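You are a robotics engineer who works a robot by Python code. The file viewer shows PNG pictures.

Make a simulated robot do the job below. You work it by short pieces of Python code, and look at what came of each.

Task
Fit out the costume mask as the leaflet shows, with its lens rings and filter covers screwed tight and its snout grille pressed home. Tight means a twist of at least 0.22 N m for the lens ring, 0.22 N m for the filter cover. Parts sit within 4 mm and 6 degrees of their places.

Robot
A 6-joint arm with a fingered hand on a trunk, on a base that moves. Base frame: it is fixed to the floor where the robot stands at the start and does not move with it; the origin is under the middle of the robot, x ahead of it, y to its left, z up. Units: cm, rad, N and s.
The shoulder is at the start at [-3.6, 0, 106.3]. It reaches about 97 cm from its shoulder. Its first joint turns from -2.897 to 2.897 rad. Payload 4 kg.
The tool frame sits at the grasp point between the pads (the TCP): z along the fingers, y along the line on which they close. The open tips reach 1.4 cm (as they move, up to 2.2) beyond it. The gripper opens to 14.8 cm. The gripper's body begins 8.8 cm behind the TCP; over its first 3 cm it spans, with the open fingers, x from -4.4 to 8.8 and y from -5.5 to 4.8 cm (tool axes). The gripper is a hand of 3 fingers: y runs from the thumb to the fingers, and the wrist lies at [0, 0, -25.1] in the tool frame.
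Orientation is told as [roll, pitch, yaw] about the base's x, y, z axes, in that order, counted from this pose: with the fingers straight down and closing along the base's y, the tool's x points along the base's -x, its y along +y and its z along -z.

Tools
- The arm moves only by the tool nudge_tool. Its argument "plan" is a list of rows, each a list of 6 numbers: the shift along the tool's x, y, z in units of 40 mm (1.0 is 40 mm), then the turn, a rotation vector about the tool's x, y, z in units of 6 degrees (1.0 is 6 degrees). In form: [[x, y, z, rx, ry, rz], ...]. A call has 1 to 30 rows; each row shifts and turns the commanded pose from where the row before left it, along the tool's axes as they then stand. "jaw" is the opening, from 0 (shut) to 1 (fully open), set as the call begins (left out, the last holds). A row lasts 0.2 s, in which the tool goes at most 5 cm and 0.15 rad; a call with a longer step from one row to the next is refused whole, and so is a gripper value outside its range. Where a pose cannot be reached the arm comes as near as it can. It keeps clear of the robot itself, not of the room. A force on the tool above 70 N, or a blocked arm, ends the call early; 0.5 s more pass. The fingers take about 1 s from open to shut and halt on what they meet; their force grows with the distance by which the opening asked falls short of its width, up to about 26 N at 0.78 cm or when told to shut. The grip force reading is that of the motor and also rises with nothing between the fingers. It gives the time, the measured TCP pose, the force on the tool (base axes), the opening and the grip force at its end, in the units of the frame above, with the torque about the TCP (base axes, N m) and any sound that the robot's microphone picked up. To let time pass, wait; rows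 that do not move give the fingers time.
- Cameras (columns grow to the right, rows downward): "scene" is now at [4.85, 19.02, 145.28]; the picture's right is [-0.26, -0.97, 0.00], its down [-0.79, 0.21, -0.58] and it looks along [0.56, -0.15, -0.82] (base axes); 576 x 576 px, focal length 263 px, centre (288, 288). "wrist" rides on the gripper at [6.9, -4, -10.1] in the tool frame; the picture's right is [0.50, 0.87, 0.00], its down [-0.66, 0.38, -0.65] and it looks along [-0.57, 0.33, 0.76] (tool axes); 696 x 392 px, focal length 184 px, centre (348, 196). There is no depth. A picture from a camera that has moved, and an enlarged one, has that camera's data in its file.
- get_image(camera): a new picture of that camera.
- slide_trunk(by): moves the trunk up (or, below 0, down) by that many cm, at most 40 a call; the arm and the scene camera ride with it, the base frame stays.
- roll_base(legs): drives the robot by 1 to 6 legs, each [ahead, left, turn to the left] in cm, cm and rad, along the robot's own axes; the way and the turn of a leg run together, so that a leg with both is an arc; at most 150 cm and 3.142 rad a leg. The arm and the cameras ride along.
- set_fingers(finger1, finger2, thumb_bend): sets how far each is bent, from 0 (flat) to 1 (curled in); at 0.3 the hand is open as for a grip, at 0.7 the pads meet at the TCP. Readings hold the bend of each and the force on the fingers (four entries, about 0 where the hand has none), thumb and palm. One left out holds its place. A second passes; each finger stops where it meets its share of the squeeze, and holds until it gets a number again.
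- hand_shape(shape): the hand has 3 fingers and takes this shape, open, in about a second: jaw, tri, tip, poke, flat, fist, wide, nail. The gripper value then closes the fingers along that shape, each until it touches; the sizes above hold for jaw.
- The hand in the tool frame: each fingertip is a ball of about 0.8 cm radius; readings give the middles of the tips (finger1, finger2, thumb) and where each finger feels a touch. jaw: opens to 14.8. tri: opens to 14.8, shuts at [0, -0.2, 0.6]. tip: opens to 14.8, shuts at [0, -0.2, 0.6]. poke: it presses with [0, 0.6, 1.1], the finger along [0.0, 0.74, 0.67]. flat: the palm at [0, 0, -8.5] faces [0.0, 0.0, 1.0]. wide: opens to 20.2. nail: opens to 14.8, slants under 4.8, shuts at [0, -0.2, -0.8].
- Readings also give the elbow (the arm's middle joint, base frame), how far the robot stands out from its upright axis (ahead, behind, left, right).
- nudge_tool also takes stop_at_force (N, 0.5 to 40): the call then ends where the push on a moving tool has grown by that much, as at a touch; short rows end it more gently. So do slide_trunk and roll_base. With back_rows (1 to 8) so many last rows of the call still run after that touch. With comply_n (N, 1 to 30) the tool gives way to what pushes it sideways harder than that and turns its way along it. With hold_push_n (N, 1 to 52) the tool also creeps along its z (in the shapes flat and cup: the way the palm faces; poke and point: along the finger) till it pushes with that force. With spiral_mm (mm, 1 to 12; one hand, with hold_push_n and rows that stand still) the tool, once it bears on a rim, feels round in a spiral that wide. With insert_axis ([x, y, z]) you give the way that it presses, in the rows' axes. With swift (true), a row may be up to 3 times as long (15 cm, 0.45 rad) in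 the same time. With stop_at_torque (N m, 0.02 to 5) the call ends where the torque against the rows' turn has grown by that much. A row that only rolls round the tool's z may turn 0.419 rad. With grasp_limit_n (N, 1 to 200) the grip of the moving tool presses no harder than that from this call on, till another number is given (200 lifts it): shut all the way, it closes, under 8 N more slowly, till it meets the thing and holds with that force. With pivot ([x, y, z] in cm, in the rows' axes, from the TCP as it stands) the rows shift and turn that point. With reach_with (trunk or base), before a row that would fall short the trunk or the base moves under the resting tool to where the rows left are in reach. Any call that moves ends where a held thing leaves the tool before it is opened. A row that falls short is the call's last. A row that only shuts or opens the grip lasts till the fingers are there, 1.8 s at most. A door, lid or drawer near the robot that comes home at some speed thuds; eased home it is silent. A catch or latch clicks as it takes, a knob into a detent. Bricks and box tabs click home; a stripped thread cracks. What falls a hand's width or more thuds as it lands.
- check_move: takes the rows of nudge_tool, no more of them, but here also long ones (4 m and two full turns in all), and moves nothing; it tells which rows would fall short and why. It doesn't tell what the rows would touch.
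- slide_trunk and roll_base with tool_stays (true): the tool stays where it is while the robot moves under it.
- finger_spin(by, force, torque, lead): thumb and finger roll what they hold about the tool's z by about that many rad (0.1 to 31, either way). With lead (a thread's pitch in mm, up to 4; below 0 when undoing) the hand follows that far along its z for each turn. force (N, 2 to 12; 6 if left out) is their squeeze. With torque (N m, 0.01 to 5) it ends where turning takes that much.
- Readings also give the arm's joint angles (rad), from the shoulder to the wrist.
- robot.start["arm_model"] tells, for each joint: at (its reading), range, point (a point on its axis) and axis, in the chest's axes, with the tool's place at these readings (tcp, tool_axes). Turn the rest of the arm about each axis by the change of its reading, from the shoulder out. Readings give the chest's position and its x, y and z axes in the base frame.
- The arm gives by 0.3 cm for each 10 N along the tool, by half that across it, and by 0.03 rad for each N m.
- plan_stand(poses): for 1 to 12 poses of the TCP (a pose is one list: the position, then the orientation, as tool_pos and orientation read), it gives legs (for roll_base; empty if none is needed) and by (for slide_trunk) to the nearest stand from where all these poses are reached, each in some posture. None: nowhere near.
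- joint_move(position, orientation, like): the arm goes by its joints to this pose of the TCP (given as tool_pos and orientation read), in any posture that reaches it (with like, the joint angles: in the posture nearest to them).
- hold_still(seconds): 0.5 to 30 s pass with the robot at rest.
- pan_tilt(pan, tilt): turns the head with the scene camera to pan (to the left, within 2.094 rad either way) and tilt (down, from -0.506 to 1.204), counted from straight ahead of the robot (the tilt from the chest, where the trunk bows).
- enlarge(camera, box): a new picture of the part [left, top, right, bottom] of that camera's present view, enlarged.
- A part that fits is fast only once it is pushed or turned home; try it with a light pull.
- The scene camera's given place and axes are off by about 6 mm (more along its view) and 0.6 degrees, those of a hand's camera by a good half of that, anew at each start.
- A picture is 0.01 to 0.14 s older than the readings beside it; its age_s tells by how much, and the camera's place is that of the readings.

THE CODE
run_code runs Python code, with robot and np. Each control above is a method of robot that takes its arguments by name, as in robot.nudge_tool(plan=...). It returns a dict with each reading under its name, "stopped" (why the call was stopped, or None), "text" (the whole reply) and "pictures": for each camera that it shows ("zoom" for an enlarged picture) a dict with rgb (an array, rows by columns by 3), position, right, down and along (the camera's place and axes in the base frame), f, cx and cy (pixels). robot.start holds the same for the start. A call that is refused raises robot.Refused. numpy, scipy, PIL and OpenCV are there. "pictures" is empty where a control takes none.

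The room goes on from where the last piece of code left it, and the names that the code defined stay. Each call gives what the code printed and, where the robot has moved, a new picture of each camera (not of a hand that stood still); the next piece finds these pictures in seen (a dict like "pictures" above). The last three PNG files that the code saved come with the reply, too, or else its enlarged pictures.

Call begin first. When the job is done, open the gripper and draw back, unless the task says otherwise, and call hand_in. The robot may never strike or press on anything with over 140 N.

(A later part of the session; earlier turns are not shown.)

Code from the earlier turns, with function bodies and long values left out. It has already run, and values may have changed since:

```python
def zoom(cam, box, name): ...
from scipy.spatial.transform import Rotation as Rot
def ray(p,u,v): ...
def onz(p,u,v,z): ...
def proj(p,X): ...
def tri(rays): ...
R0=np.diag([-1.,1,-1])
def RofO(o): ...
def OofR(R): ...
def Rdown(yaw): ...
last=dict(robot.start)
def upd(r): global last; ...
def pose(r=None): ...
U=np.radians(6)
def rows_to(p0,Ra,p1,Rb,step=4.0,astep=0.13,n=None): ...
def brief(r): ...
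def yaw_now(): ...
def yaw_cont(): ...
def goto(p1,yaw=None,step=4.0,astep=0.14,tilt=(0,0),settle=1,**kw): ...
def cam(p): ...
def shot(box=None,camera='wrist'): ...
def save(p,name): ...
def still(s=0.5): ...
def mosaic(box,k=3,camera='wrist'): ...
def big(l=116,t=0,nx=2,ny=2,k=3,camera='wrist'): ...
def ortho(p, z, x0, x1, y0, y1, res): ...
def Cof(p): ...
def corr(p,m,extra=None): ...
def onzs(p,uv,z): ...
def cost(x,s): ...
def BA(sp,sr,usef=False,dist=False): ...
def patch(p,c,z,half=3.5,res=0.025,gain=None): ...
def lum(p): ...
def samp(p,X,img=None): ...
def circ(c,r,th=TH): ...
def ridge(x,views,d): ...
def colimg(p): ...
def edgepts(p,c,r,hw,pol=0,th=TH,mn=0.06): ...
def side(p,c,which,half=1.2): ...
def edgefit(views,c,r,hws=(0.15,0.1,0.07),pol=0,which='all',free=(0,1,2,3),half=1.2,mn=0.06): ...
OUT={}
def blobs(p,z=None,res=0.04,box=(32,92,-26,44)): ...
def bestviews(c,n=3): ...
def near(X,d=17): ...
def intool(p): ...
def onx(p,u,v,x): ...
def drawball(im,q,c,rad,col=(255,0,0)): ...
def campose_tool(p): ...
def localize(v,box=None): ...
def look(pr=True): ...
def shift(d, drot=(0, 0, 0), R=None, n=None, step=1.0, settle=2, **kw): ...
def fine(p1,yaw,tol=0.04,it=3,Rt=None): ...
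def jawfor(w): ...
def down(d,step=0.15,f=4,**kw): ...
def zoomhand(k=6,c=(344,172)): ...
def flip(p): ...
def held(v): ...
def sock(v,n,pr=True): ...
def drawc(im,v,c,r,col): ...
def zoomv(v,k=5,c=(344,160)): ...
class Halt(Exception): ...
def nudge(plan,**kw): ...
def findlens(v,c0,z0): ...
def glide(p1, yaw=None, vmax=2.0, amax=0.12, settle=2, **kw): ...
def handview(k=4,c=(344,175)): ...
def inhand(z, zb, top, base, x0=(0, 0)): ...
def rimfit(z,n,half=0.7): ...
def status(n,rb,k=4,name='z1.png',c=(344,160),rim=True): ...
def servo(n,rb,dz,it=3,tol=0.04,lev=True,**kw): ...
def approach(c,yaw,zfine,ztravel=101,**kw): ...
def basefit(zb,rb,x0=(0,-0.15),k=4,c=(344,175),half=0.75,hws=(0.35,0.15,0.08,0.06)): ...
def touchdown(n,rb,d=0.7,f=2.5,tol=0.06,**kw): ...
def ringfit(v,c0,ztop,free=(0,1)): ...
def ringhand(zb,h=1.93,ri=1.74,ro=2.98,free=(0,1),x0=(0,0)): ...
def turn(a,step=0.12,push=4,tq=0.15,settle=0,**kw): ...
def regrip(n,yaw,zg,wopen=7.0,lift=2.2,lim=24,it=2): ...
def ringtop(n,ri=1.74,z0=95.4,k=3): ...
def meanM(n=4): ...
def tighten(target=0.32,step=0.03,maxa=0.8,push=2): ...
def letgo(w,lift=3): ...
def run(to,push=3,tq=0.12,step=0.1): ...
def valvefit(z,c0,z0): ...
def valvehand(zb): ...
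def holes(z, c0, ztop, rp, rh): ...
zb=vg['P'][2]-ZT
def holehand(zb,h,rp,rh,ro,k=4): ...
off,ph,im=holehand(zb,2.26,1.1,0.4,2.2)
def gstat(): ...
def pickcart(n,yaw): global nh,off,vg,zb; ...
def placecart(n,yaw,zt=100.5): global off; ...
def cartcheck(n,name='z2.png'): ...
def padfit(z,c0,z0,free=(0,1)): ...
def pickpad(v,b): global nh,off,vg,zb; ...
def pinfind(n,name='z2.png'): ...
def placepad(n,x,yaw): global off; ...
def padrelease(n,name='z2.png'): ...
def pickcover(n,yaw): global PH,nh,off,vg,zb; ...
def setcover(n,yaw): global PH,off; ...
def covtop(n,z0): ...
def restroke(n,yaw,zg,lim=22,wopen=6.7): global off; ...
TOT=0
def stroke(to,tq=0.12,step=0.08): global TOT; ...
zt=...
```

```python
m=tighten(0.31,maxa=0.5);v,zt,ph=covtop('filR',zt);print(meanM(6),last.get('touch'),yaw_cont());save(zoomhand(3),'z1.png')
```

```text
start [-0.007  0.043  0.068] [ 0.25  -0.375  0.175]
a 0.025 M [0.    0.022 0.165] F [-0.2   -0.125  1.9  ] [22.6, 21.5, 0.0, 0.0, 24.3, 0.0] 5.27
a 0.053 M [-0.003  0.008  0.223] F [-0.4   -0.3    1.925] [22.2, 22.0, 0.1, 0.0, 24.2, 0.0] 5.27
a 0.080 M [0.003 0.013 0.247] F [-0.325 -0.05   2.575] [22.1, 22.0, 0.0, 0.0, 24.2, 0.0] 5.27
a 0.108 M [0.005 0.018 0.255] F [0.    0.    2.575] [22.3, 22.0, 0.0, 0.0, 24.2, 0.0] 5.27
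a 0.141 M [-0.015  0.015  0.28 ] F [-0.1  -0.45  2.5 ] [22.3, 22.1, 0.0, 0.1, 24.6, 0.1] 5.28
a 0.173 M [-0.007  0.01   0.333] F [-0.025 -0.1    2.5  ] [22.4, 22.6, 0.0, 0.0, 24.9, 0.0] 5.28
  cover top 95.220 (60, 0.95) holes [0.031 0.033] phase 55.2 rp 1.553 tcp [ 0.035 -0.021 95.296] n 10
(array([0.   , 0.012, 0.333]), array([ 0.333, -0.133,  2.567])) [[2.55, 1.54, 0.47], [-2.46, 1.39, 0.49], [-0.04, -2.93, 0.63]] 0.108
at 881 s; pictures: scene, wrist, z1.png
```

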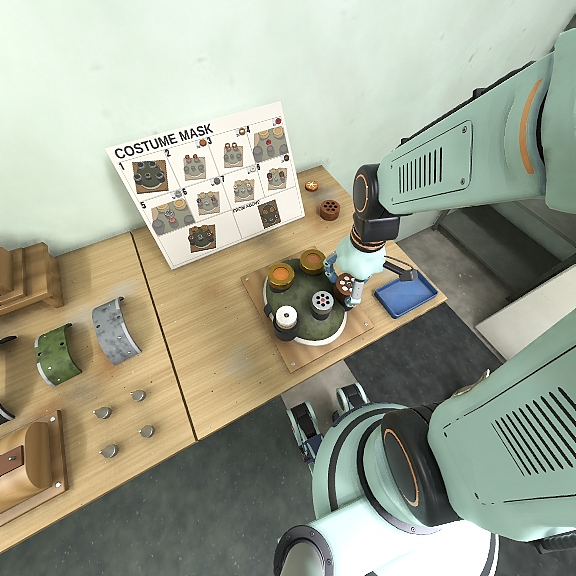

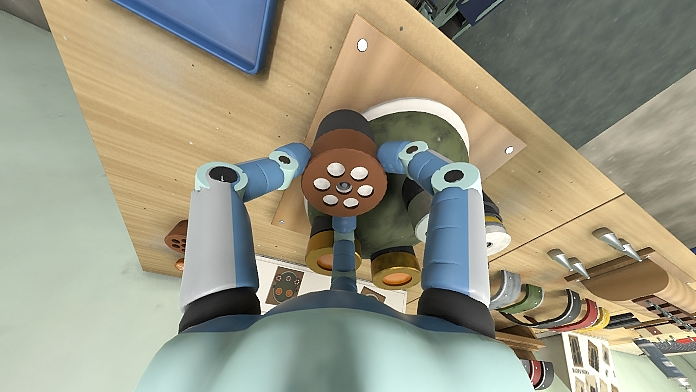

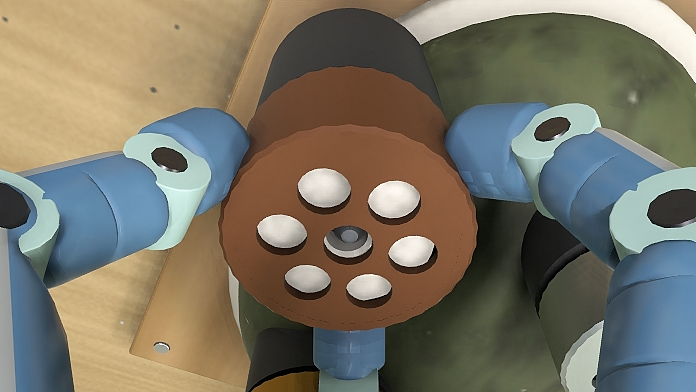

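```python
letgo(6.9,lift=4.0)
glide([50,-3,102],vmax=3,settle=0);nudge([[0]*6],jaw=jawfor(7.2))
pickcover('cov1',np.radians(-44.7))
```

```text
t 883.3 pos [47.88, -1.03, 95.31] ori [0.0, 0.003, 0.099] F [0.2, 0.2, -0.3] M [-0.01, -0.01, -0.07] w 6.85 gf 0.1 ff [0.0, 0.0] 0.0 stop: None 
vis pos [ 78.114 -11.523  91.103] ori [ 0.006  0.004 -0.779] n 10 | read [78.14, -11.43, 91.03] [0.005, 0.004, -0.778]
vis pos [ 78.237 -11.533  90.528] ori [-0.001  0.    -0.78 ] n 10 | read [78.3, -11.49, 90.63] [-0.001, 0.0, -0.778]
vis pos [ 78.198 -11.65   90.333] ori [-0.001 -0.    -0.779] n 10 | read [78.22, -11.62, 90.45] [-0.001, 0.0, -0.778]
on table [ 78.236 -11.601] 6.787100413666405 1.5594867961359824
t 893.6 pos [78.3, -11.57, 87.97] ori [-0.001, 0.0, -0.778] F [0.2, -0.7, 0.1] M [-0.03, 0.0, -0.05] w 7.17 gf 0.0 ff [0.1, 0.1] 0.0 stop: None 
t 895.6 pos [78.31, -11.58, 87.97] ori [-0.001, 0.0, -0.778] F [0.3, -0.9, -0.1] M [0.01, 0.01, -0.02] w 5.36 gf 13.8 ff [11.7, 12.2] 12.1 stop: None 
[[2.55, 1.62, 0.49], [-2.58, 1.44, 0.53], [0.18, -2.83, 0.5]]
vis pos [ 78.215 -11.56   87.908] ori [-0.002  0.    -0.779] n 8 | read [78.31, -11.58, 87.97] [-0.001, 0.0, -0.778]
base [ 0.038  0.131 -3.459  2.98 ] (60, 1.0) holes [0.092 0.16 ] phase in hand 50.75748913784792 1.5717202584603804
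t 899.9 pos [78.33, -11.53, 88.91] ori [-0.001, 0.0, -0.778] F [0.2, 0.4, -1.1] M [0.02, -0.03, 0.01] w 5.36 gf 14.0 ff [11.6, 12.2] 12.1 stop: None 
[[2.51, 1.56, 0.51], [-2.62, 1.4, 0.49], [0.12, -2.86, 0.66]]
base [ 0.038  0.132 -3.459  2.98 ] (60, 1.0) holes [0.091 0.16 ] phase in hand 50.7234714766243 1.570755673277229
[-0.064  0.146  3.459] [ 0.    -0.002 -1.   ]
at 900 s; pictures: scene, wrist, z1.png
```

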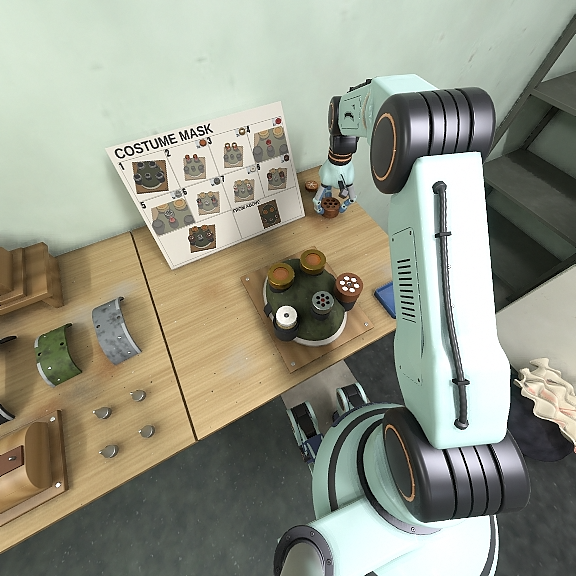

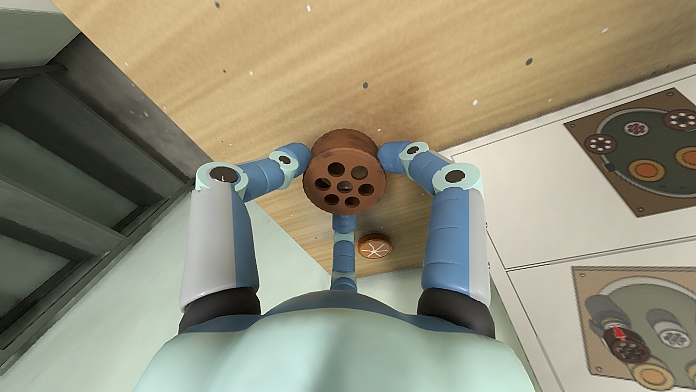

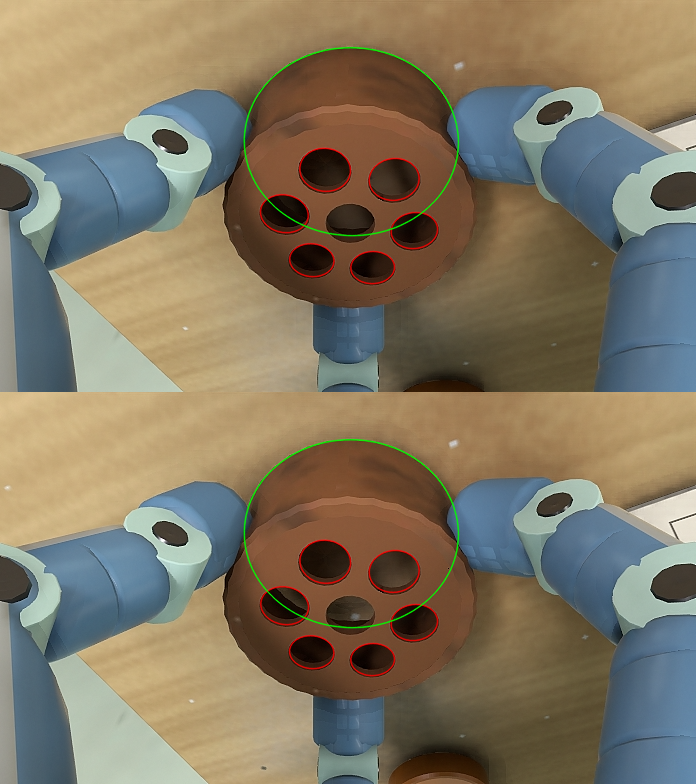

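```python
p=pose()[0];glide([p[0]-1,p[1],93],vmax=1.6,settle=0);glide([66,-7,102],vmax=2.5,settle=0)
setcover('filL',-0.425)
```

```text
t 909.7 pos [45.69, 14.62, 99.12] ori [0.0, 0.004, -0.428] F [0.8, -0.6, 0.7] M [0.01, -0.02, 0.0] w 5.34 gf 14.0 ff [12.7, 12.5] 11.8 stop: None 
base [-0.055 -0.265 -3.459  2.98 ] (47, 0.62) holes [-0.07  -0.276] phase in hand 6.316425897102403 1.6822940145176404
vis pos [45.722 14.56  99.125] ori [ 0.     0.003 -0.428] n 14 | read [45.69, 14.62, 99.12] [0.0, 0.004, -0.428]
held-map [-0.121 -0.083  2.614] rim seen-map [0. 0.] None
vis pos [45.856 14.659 98.746] ori [ 0.001  0.003 -0.428] n 13 | read [46.0, 14.73, 98.77] [0.0, 0.004, -0.428]
held-map [0.014 0.016 2.236] rim seen-map [0. 0.] None
t 913.1 pos [45.81, 14.62, 96.85] ori [0.0, 0.004, -0.428] F [-0.3, -0.3, -0.9] M [0.0, 0.01, 0.0] w 5.34 gf 13.9 ff [12.7, 12.5] 11.8 stop: None 
vis pos [45.758 14.608 96.963] ori [ 0.001  0.003 -0.428] n 14 | read [45.81, 14.62, 96.85] [0.0, 0.004, -0.428]
held-map [-0.084 -0.034  0.453] rim seen-map [0. 0.] None
vis pos [45.887 14.666 96.837] ori [ 0.001  0.003 -0.428] n 14 | read [45.92, 14.63, 96.92] [0.0, 0.004, -0.428]
held-map [0.046 0.024 0.326] rim seen-map [0. 0.] None
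t 916.5 pos [45.92, 14.72, 96.41] ori [0.0, 0.004, -0.428] F [0.3, 0.2, 2.2] M [-0.02, 0.02, -0.01] w 5.4 gf 13.9 ff [13.2, 13.6] 12.4 stop: stopped in row 11: the force on the tool changed by as much as was asked; the commanded pose now lies on the row's line, as far along as the tool got 
t 917.8 pos [45.91, 14.69, 96.4] ori [0.0, 0.003, -0.428] F [0.4, 0.6, 2.3] M [-0.01, 0.01, 0.0] w 5.4 gf 14.5 ff [13.8, 13.1] 12.3 stop: None 
[0.1, 0.66, 2.19] [[2.45, 1.59, 0.47], [-2.58, 1.5, 0.5], [0.07, -2.8, 0.5]]
vis pos [45.876 14.653 96.382] ori [ 0.     0.003 -0.428] n 14 | read [45.91, 14.69, 96.4] [0.0, 0.003, -0.428]
held-map [ 0.035  0.008 -0.129] rim seen-map [0. 0.] None
phase 41.77481754766954
at 918 s; pictures: scene, wrist, z2.png, z1.png
```

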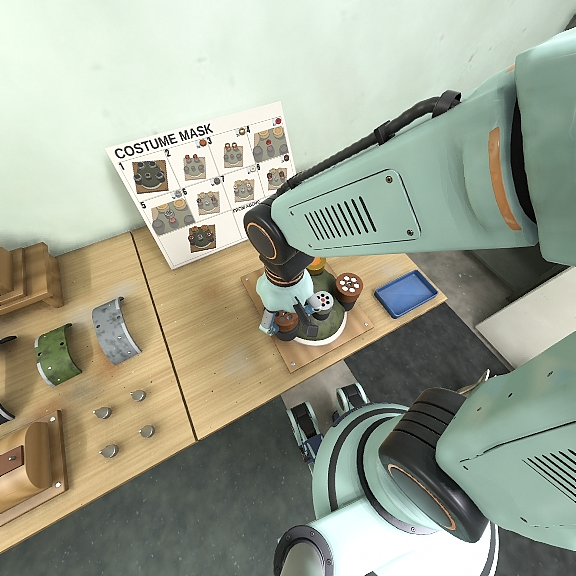

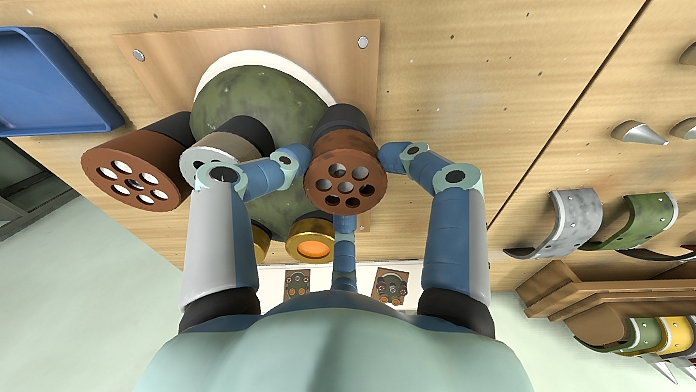

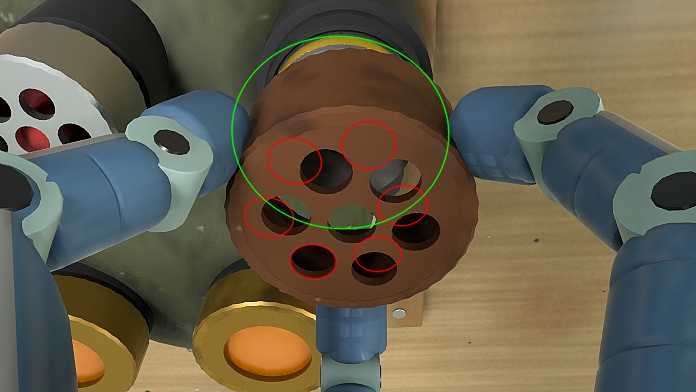

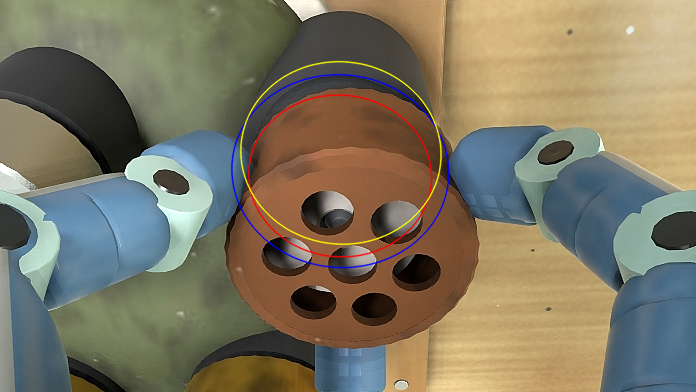

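```python
shift([0,0,0.5],step=0.25,settle=0);shift([-0.12,-0.12,0.5],step=0.25,settle=0);shift([0,0,8],step=1.0);brief(last)
def holehand2(zb,x0,h=3.07,rp=1.57,rh=0.58,ro=2.98,k=3):
    z=handview(k,(344,178))
    cm,ph,rp_,Cs=holes(z,np.array(x0)+[0.05,0.03],-zb+h,rp,rh)
    b,qb=edgefit([z],[cm[0]-0.05,cm[1]-0.03,-zb],ro,hws=(0.1,0.06,0.05),which='near',half=0.7,free=(0,1))
    im=z['rgb'].copy()
    for q in Cs: drawc(im,z,np.r_[q,-zb+h],rh,(255,0,0))
    drawc(im,z,b[:3],ro,(0,255,0));print('base',b,qb,'holes',cm,'phase in hand',ph,rp_)
    return R0@np.array([b[0],b[1],-zb]),ph,im
off,PH,im=holehand2(zb,(0.04,0.13));save(im,'z2.png')
v=look();S=OUT['filL'];z=zoomv(v,5,(344,110));im=z['rgb'].copy();drawc(im,z,S[:3]+[0,0,2.0],2.1,(255,0,0));drawc(im,z,S[:3],2.5,(0,255,0));save(im,'z1.png')
```

```text
t 921.7 pos [45.69, 14.36, 105.26] ori [0.002, 0.003, -0.428] F [-0.3, -0.4, 0.4] M [-0.02, 0.04, 0.01] w 5.4 gf 13.8 ff [13.4, 13.4] 12.4 stop: None 
base [ 0.072  0.152 -3.459  2.98 ] (58, 0.98) holes [0.168 0.201] phase in hand 50.011074613247025 1.5745795475908435
vis pos [ 45.725  14.402 105.274] ori [ 0.002  0.002 -0.428] n 14 | read [45.69, 14.36, 105.26] [0.002, 0.003, -0.428]
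at 922 s; pictures: scene, wrist, z2.png, z1.png
```

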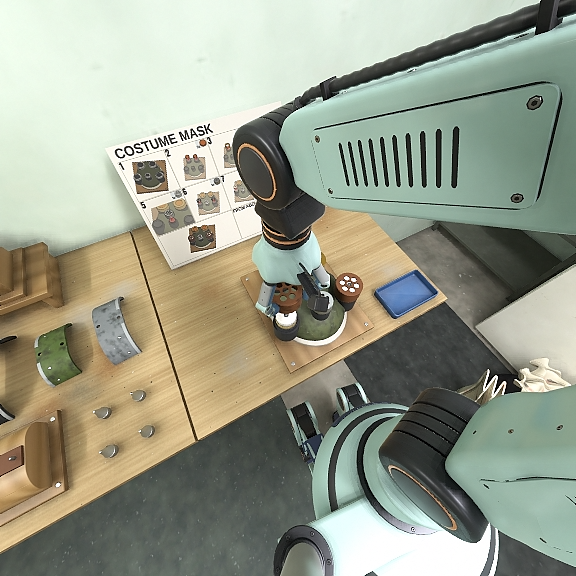

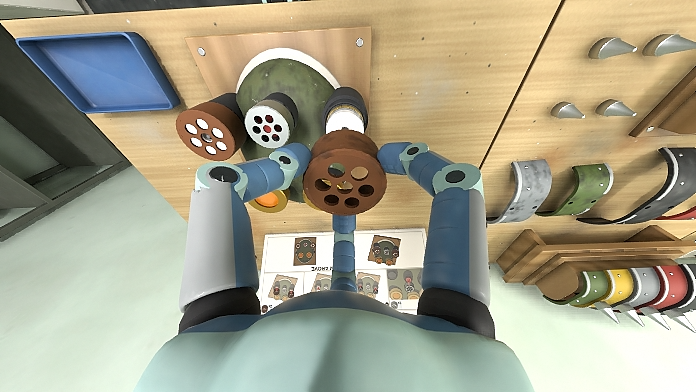

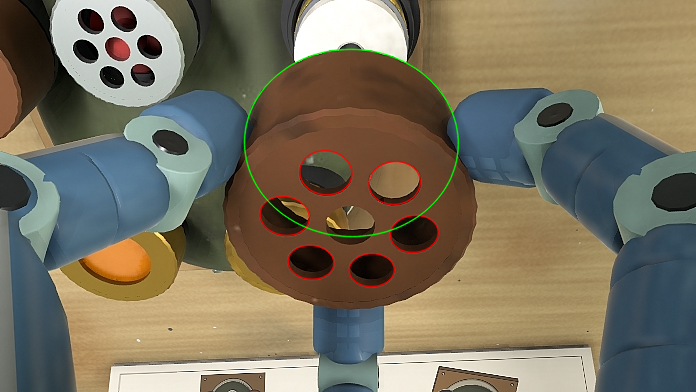

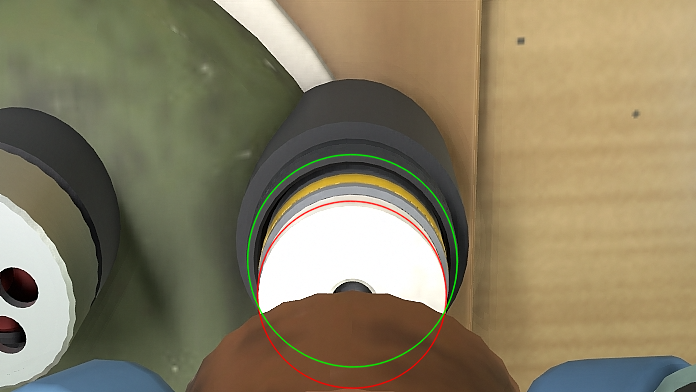

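```python
zb=3.38;off=R0@np.array([0.047,0.138,-zb]);n='filL';S=OUT[n];yw=-0.41
e=Rdown(yw)@off
glide([S[0]-e[0],S[1]-e[1],S[2]+zb+2.6],yw,vmax=1.2)
v,H=servo(n,2.98,2.25,k=3,c=(344,160),rim=False,it=2,tol=0.06)
r=shift([0,0,-1.8],step=0.2,stop_at_force=3);brief(r);assert not r['stopped']
v,H=servo(n,2.98,0.35,k=3,c=(344,160),rim=False,it=2,tol=0.06)
r=down(1.1,0.06,4);brief(r)
r=nudge([[0]*6]*6,hold_push_n=3);brief(r);print(r.get('mean force'),r.get('touch'))
v,H,x=status(n,2.98,k=3,c=(344,165),rim=False);v,zt,ph=covtop(n,95.62)
```

```text
vis pos [45.672 14.455 99.077] ori [ 0.    -0.005 -0.41 ] n 13 | read [45.74, 14.46, 98.92] [0.0, -0.008, -0.41]
held-map [0.12  0.128 2.645] rim seen-map [0. 0.] None
vis pos [45.516 14.323 98.723] ori [ 0.001 -0.005 -0.41 ] n 14 | read [45.51, 14.25, 98.67] [0.0, -0.008, -0.41]
held-map [-0.034 -0.     2.292] rim seen-map [0. 0.] None
t 927.1 pos [45.34, 14.44, 96.95] ori [0.0, -0.008, -0.41] F [-0.5, -0.2, -1.2] M [0.0, 0.02, -0.01] w 5.45 gf 14.2 ff [13.0, 13.4] 12.5 stop: None 
vis pos [45.497 14.389 96.9  ] ori [ 0.001 -0.005 -0.41 ] n 14 | read [45.34, 14.44, 96.95] [0.0, -0.008, -0.41]
held-map [-0.054  0.063  0.469] rim seen-map [0. 0.] None
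vis pos [45.561 14.265 96.696] ori [ 0.    -0.004 -0.41 ] n 14 | read [45.54, 14.27, 96.8] [0.0, -0.008, -0.41]
held-map [ 0.01  -0.061  0.265] rim seen-map [0. 0.] None
vis pos [45.589 14.299 96.809] ori [ 0.    -0.005 -0.41 ] n 14 | read [45.63, 14.37, 96.79] [0.0, -0.008, -0.41]
held-map [ 0.038 -0.027  0.378] rim seen-map [0. 0.] None
t 933.0 pos [45.68, 14.28, 95.93] ori [0.0, -0.006, -0.409] F [0.0, -0.3, 1.5] M [-0.07, 0.04, 0.02] w 5.45 gf 13.8 ff [13.2, 13.4] 12.6 stop: stopped in row 19: the force on the tool changed by as much as was asked; the commanded pose now lies on the row's line, as far along as the tool got 
t 934.4 pos [45.68, 14.28, 95.92] ori [0.0, -0.006, -0.409] F [-0.5, 0.1, 2.0] M [-0.08, 0.01, 0.04] w 5.45 gf 13.4 ff [13.1, 13.5] 12.7 stop: None 
[0.04, 0.16, 2.3] [[2.45, 1.43, 0.5], [-2.6, 1.42, 0.48], [0.02, -2.74, 0.44]]
vis pos [45.586 14.338 95.915] ori [-0.    -0.005 -0.409] n 13 | read [45.68, 14.28, 95.92] [0.0, -0.006, -0.409]
held-map [ 0.034  0.01  -0.516] rim seen-map [0. 0.] None
  cover top 95.648 (59, 0.97) holes [-0.008  0.003] phase 24.8 rp 1.557 tcp [-0.079 -0.091 95.915] n 13
at 934 s; pictures: scene, wrist, z1.png
```

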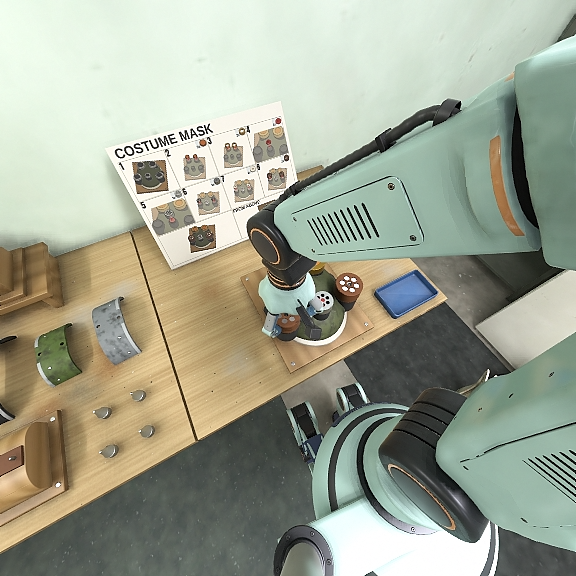

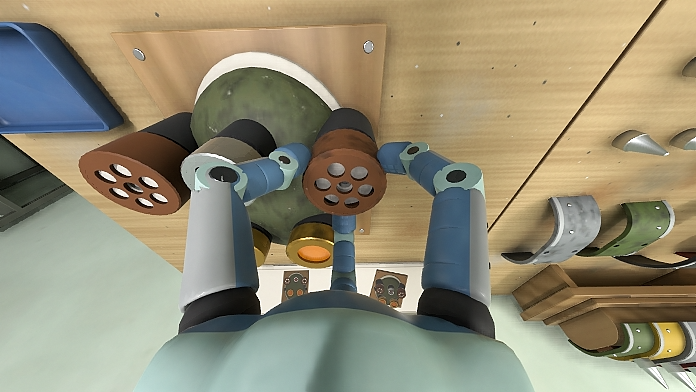

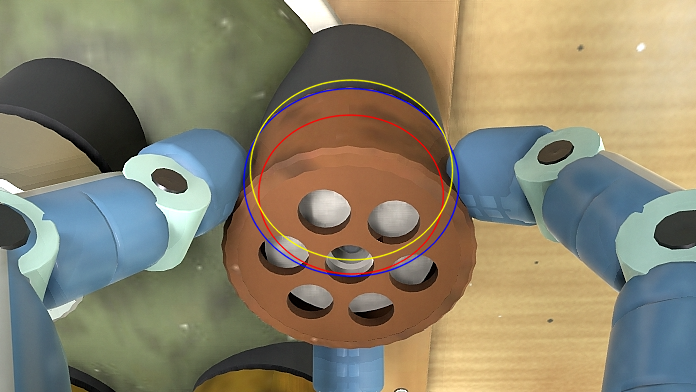

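```python
TOT=0
assert not stroke(-1.65)
v,zt,ph=covtop('filL',zt)
for i in range(9):
    restroke('filL',-0.45,zt+0.35,lim=22 if i<4 else 24);st=stroke(-1.65,step=0.08 if i<5 else 0.06,tq=0.13);v,zt,ph=covtop('filL',zt)
    if st: break
print(yaw_cont(),meanM());save(zoomhand(3),'z1.png')
```

```text
turned 1.238 t 938.0 pos [45.58, 14.43, 95.83] ori [0.002, -0.003, -1.647] F [-0.5, -1.2, 3.1] M [-0.03, 0.05, 0.03] w 5.45 gf 13.8 ff [12.7, 13.5] 12.3 stop: None 
  total 1.24
  cover top 95.595 (59, 0.95) holes [ 0.01  -0.035] phase 16.3 rp 1.557 tcp [-0.108  0.058 95.849] n 10
  regrip off [-0.087  0.085] z 95.82 [20.0, 19.4, 0.1, 0.0, 21.7, 0.0] [-2.7, -1.3, -0.5]
turned 1.185 t 948.1 pos [45.66, 14.53, 95.69] ori [0.001, -0.001, -1.64] F [-1.9, -3.7, 1.8] M [0.0, 0.01, 0.01] w 5.3 gf 21.9 ff [19.9, 21.9] 22.0 stop: None 
  total 2.42
  cover top 95.544 (59, 0.97) holes [ 0.021 -0.034] phase 9.3 rp 1.557 tcp [-0.046  0.115 95.711] n 6
  regrip off [-0.04  -0.052] z 95.70 [19.3, 18.1, 0.1, 0.0, 19.0, 0.0] [-0.7, -0.9, 0.1]
turned 1.189 t 958.0 pos [45.57, 14.36, 95.64] ori [0.002, 0.0, -1.644] F [-0.5, -2.2, 3.5] M [0.02, -0.01, 0.01] w 5.5 gf 21.9 ff [19.4, 21.3] 18.7 stop: None 
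  total 3.61
  cover top 95.495 (58, 0.98) holes [ 0.019 -0.034] phase 1.5 rp 1.556 tcp [ 0.037  0.045 95.618] n 8
  regrip off [ 0.066 -0.004] z 95.75 [18.9, 18.6, 0.0, 0.1, 19.8, 0.0] [-0.7, -0.6, 0.5]
turned 1.200 t 967.7 pos [45.72, 14.28, 95.65] ori [0.001, -0.003, -1.651] F [-0.7, -1.7, 3.8] M [-0.01, 0.05, 0.04] w 5.42 gf 21.3 ff [20.1, 20.4] 19.9 stop: None 
  total 4.81
  cover top 95.418 (60, 0.97) holes [ 0.027 -0.033] phase 49.6 rp 1.548 tcp [-0.019 -0.028 95.661] n 10
  regrip off [-0.047  0.012] z 95.51 [19.4, 19.2, 0.0, 0.0, 19.8, 0.1] [-0.2, -1.5, -0.4]
turned 1.188 t 977.6 pos [45.75, 14.49, 95.38] ori [0.003, 0.0, -1.644] F [0.2, -0.7, 2.4] M [0.04, 0.0, 0.06] w 5.37 gf 21.6 ff [19.5, 19.9] 20.8 stop: None 
  total 6.00
  cover top 95.365 (60, 0.97) holes [ 0.04  -0.079] phase 40.1 rp 1.554 tcp [-0.019  0.072 95.436] n 8
  regrip off [0.007 0.019] z 95.57 [20.8, 20.3, 0.1, 0.0, 21.8, 0.1] [-0.4, 0.2, 0.7]
turned 1.190 t 987.2 pos [45.71, 14.35, 95.47] ori [-0.006, 0.001, -1.646] F [0.5, -0.4, 0.8] M [0.01, 0.01, 0.08] w 5.42 gf 24.3 ff [20.8, 21.8] 23.4 stop: None 
  total 7.19
  cover top 95.313 (58, 0.95) holes [ 0.014 -0.032] phase 34.8 rp 1.558 tcp [ 0.011  0.024 95.488] n 10
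  regrip off [0.031 0.083] z 95.56 [21.2, 19.6, 0.0, 0.1, 22.0, 0.1] [-0.2, -1.2, 0.2]
turned 1.207 t 997.9 pos [45.53, 14.35, 95.36] ori [0.003, 0.004, -1.655] F [-1.3, -3.6, 3.2] M [0.04, 0.01, 0.03] w 5.47 gf 23.5 ff [23.1, 21.9] 22.4 stop: None 
  total 8.40
  cover top 95.252 (60, 0.95) holes [ 0.009 -0.034] phase 26.6 rp 1.557 tcp [-0.109 -0.032 95.474] n 8
  regrip off [-0.089  0.009] z 95.49 [19.8, 20.2, 0.0, 0.0, 21.1, 0.1] [0.3, 0.4, 0.1]
turned 0.664 t 1007.1 pos [45.52, 14.53, 95.52] ori [-0.003, 0.004, -1.114] F [-0.1, 1.3, 0.5] M [0.03, 0.01, 0.06] w 5.38 gf 23.7 ff [21.5, 21.8] 20.9 stop: stopped in row 12: the torque grew by the amount asked; the commanded pose is now the measured one 
  total 9.06
  cover top 95.225 (57, 0.89) holes [ 0.025 -0.027] phase 46.8 rp 1.556 tcp [-0.079  0.06  95.447] n 10
-1.114 (array([0.028, 0.018, 0.062]), array([-0.2  ,  0.475,  2.375]))
at 1009 s; pictures: scene, wrist, z1.png
```

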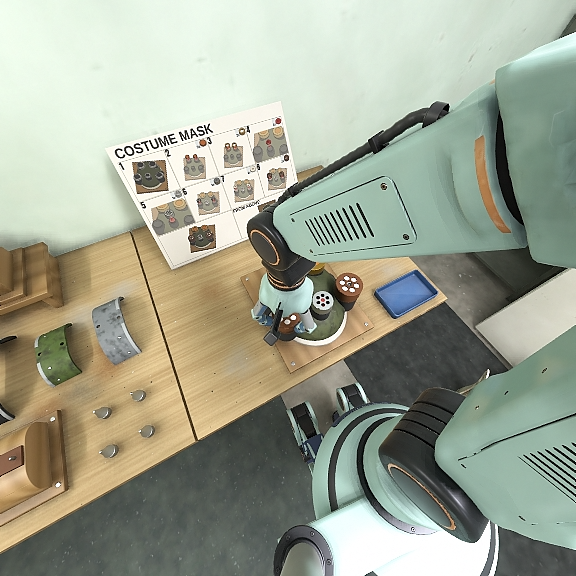

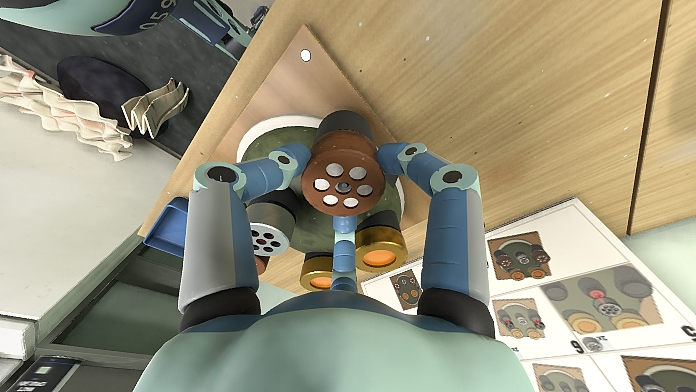

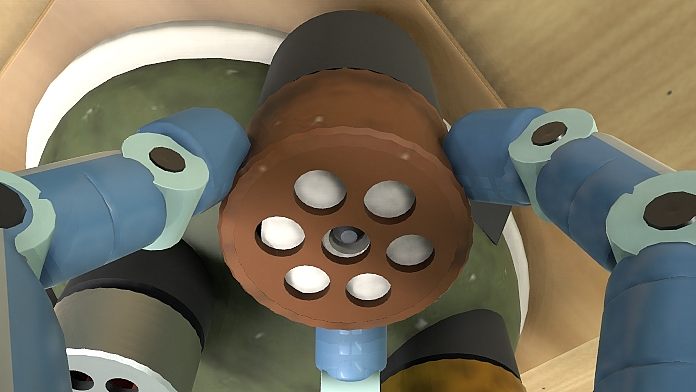

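```python
m=tighten(0.31,maxa=0.45);v,zt,ph=covtop('filL',zt);print(meanM(6),last.get('touch'),yaw_cont());save(zoomhand(3),'z1.png')
```

```text
start [0.028 0.018 0.065] [-0.25  0.55  2.65]
a 0.027 M [ 0.018 -0.033  0.203] F [-2.325  1.375  3.15 ] [24.0, 21.2, 0.1, 0.1, 22.8, 0.0] 5.42
a 0.054 M [ 0.012 -0.013  0.227] F [-2.95  1.5   2.35] [23.6, 22.0, 0.0, 0.0, 23.0, 0.1] 5.41
a 0.089 M [ 0.003 -0.025  0.255] F [-2.875  1.45   2.575] [24.1, 22.3, 0.0, 0.0, 22.7, 0.0] 5.41
a 0.111 M [ 0.   -0.01  0.27] F [-2.5    1.9    2.575] [24.0, 22.3, 0.1, 0.1, 22.9, 0.0] 5.43
a 0.148 M [-0.01  -0.075  0.302] F [-2.625  1.375  2.825] [24.2, 22.4, 0.0, 0.0, 22.5, 0.1] 5.43
a 0.175 M [ 0.015 -0.115  0.352] F [-2.6    1.125  2.275] [24.8, 21.6, 0.1, 0.1, 22.9, 0.0] 5.45
  cover top 95.233 (60, 0.98) holes [ 0.023 -0.054] phase 38.6 rp 1.547 tcp [-0.147  0.048 95.422] n 11
(array([ 0.005, -0.118,  0.332]), array([-2.95,  1.25,  2.8 ])) [[2.36, 1.58, 0.48], [-2.54, 1.55, 0.59], [0.07, -2.8, 0.56]] -1.288
at 1022 s; pictures: scene, wrist, z1.png
```

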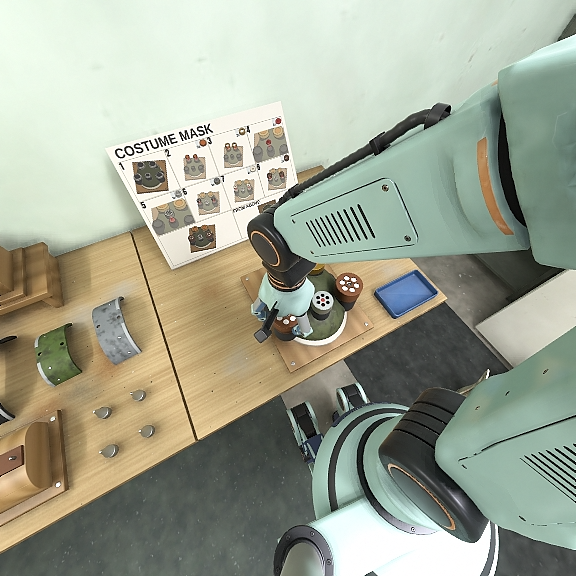

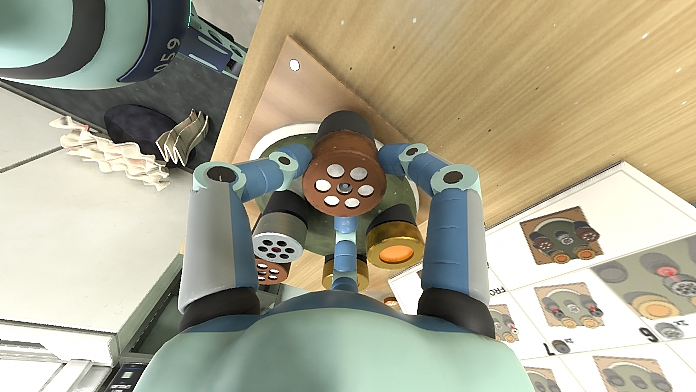

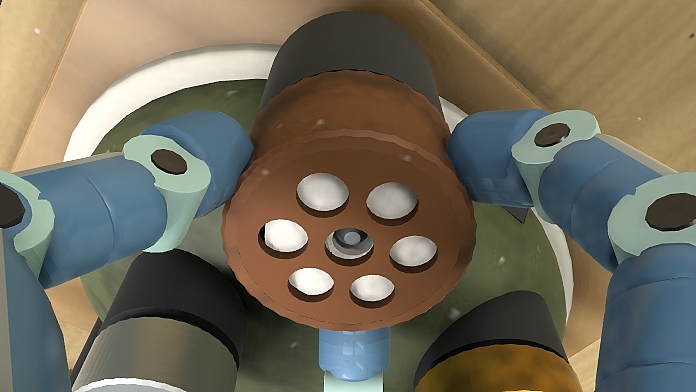

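```python
letgo(6.9,lift=4.0);glide([48,12,104],vmax=3);nudge([[0]*6]*3,jaw=1.0)
FV=[]
for pp,yw in (([53,7,104],-0.38),([52,4,104],0.9),([52,10,104],-1.9),([47,6,104],-3.4)):
    glide(pp,yw,vmax=4,amax=0.14);still();FV.append(look())
for n in('eyeL','eyeR'):
    S=OUT[n];x,q=edgefit(FV,[S[0],S[1],95.32],1.74,hws=(0.15,0.08,0.05),which='near',half=1.7);print(n,'ring',x-[S[0],S[1],0,0],q)
for n,z0,r0 in(('filL',95.22,2.98),('filR',95.22,2.98),('snout',96.65,2.18)):
    S=OUT[n];x,q=edgefit(FV,[S[0],S[1],z0],r0,hws=(0.15,0.08,0.05),which='far',half=1.6);print(n,x-[S[0],S[1],0,0],q)
save(FV[0],'z1.png');save(FV[3],'z2.png')
glide([52,-8,108],-1.2,vmax=4,amax=0.14);r=glide([46,-20,114],-1.0,vmax=4);brief(r)
save(shot([160,160,420,420],'scene'),'z3.png')
```

```text
t 1024.6 pos [45.61, 14.46, 95.43] ori [-0.001, 0.002, -1.3] F [0.5, -0.6, 0.2] M [0.02, -0.01, 0.0] w 6.89 gf 0.1 ff [0.1, 0.0] 0.1 stop: None 
vis pos [ 53.108   6.965 103.963] ori [ 0.001  0.002 -0.382] n 14 | read [53.12, 7.05, 104.03] [0.002, 0.0, -0.382]
vis pos [ 52.042   3.868 103.977] ori [0.001 0.002 0.905] n 16 | read [52.06, 3.94, 103.99] [0.0, 0.0, 0.906]
vis pos [ 52.089   9.764 103.931] ori [-0.003 -0.003 -1.897] n 7 | read [52.11, 9.6, 103.93] [-0.004, -0.004, -1.898]
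vis pos [ 47.068   6.244 104.002] ori [-0.004  0.001  2.887] n 8 | read [47.04, 6.21, 104.05] [-0.002, 0.001, 2.887]
eyeL ring [-0.007 -0.005 95.33   1.743] (210, 0.99)
eyeR ring [-0.004 -0.001 95.336  1.746] (216, 0.98)
filL [-0.003 -0.003 95.245  2.97 ] (215, 0.9)
filR [-0.001 -0.003 95.229  2.976] (214, 0.92)
snout [ 0.036  0.01  96.68   2.141] (221, 0.83)
t 1054.5 pos [45.93, -20.04, 114.01] ori [0.009, -0.005, -1.0] F [0.4, 0.4, -0.1] M [-0.02, -0.01, 0.01] w 14.74 gf 0.0 ff [0.0, 0.0] 0.0 stop: None
at 1055 s; pictures: scene, wrist, z1.png, z2.png, z3.png
```

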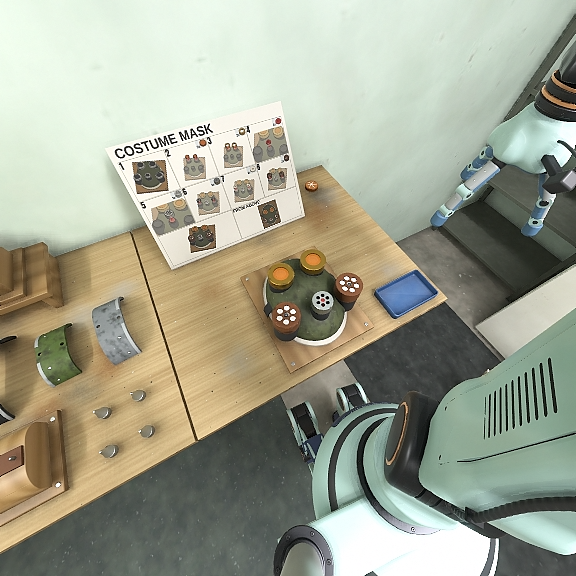

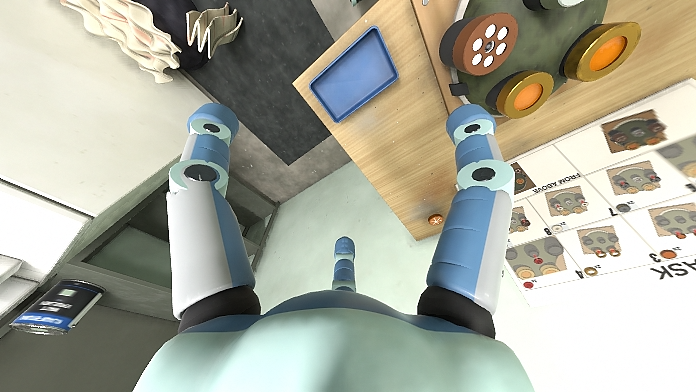

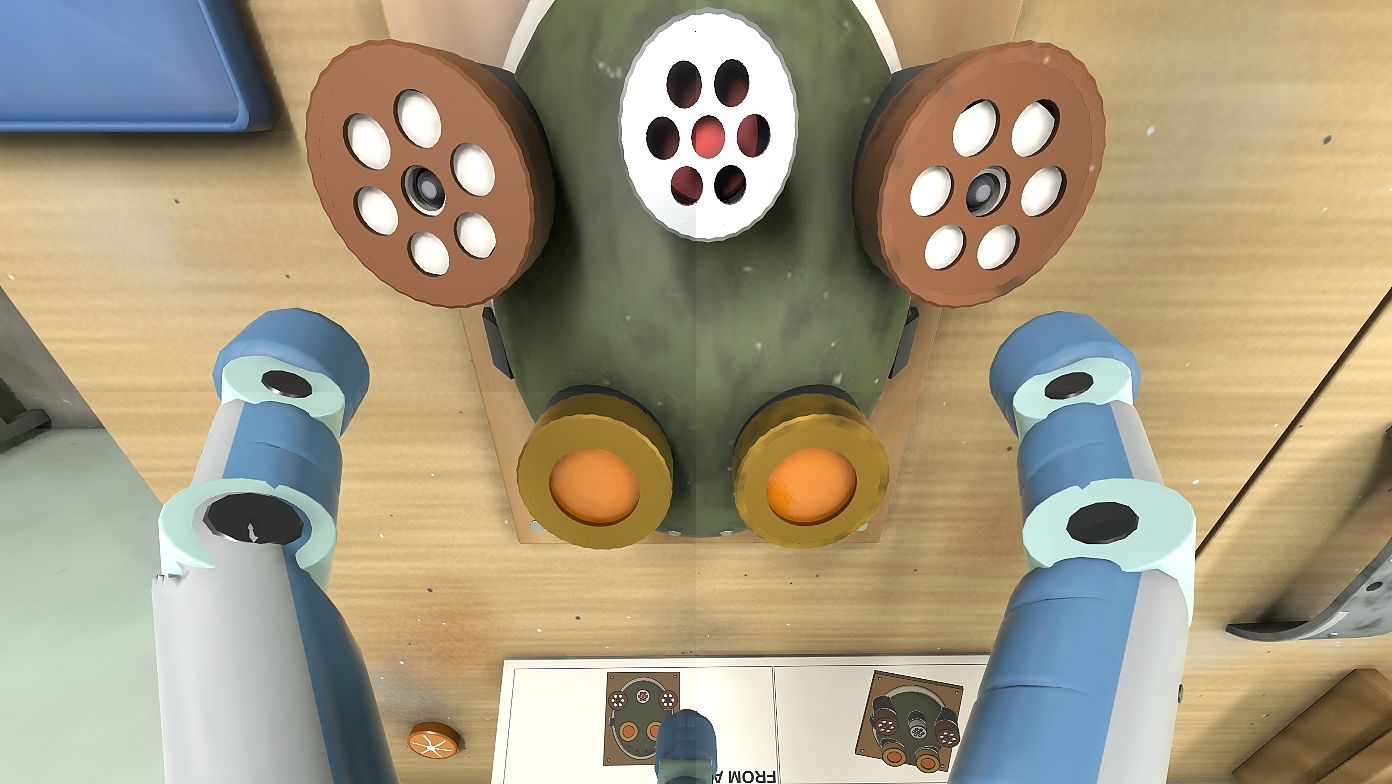

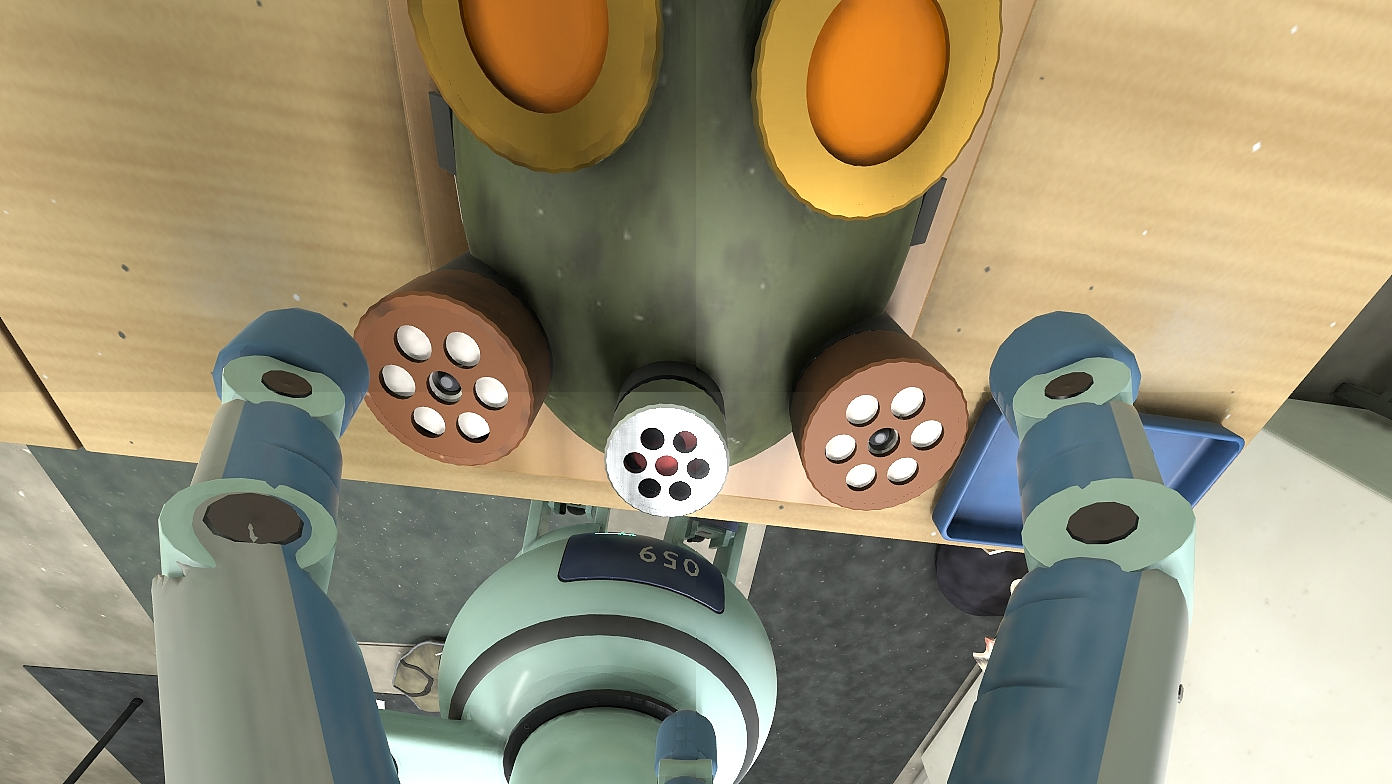

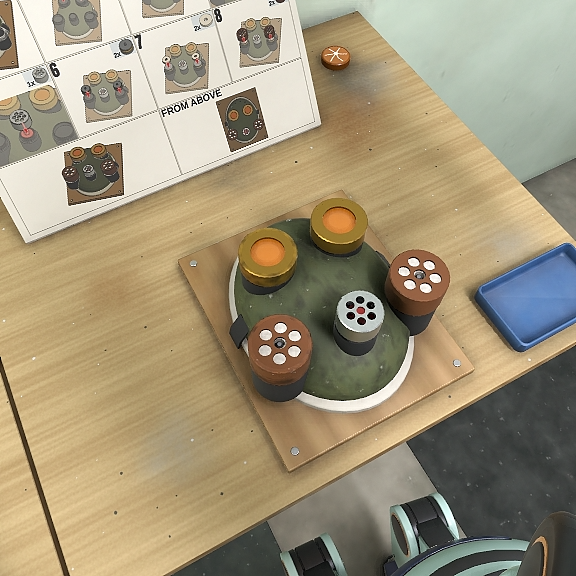

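Request:
hand_in()

```text
Handed in.
```

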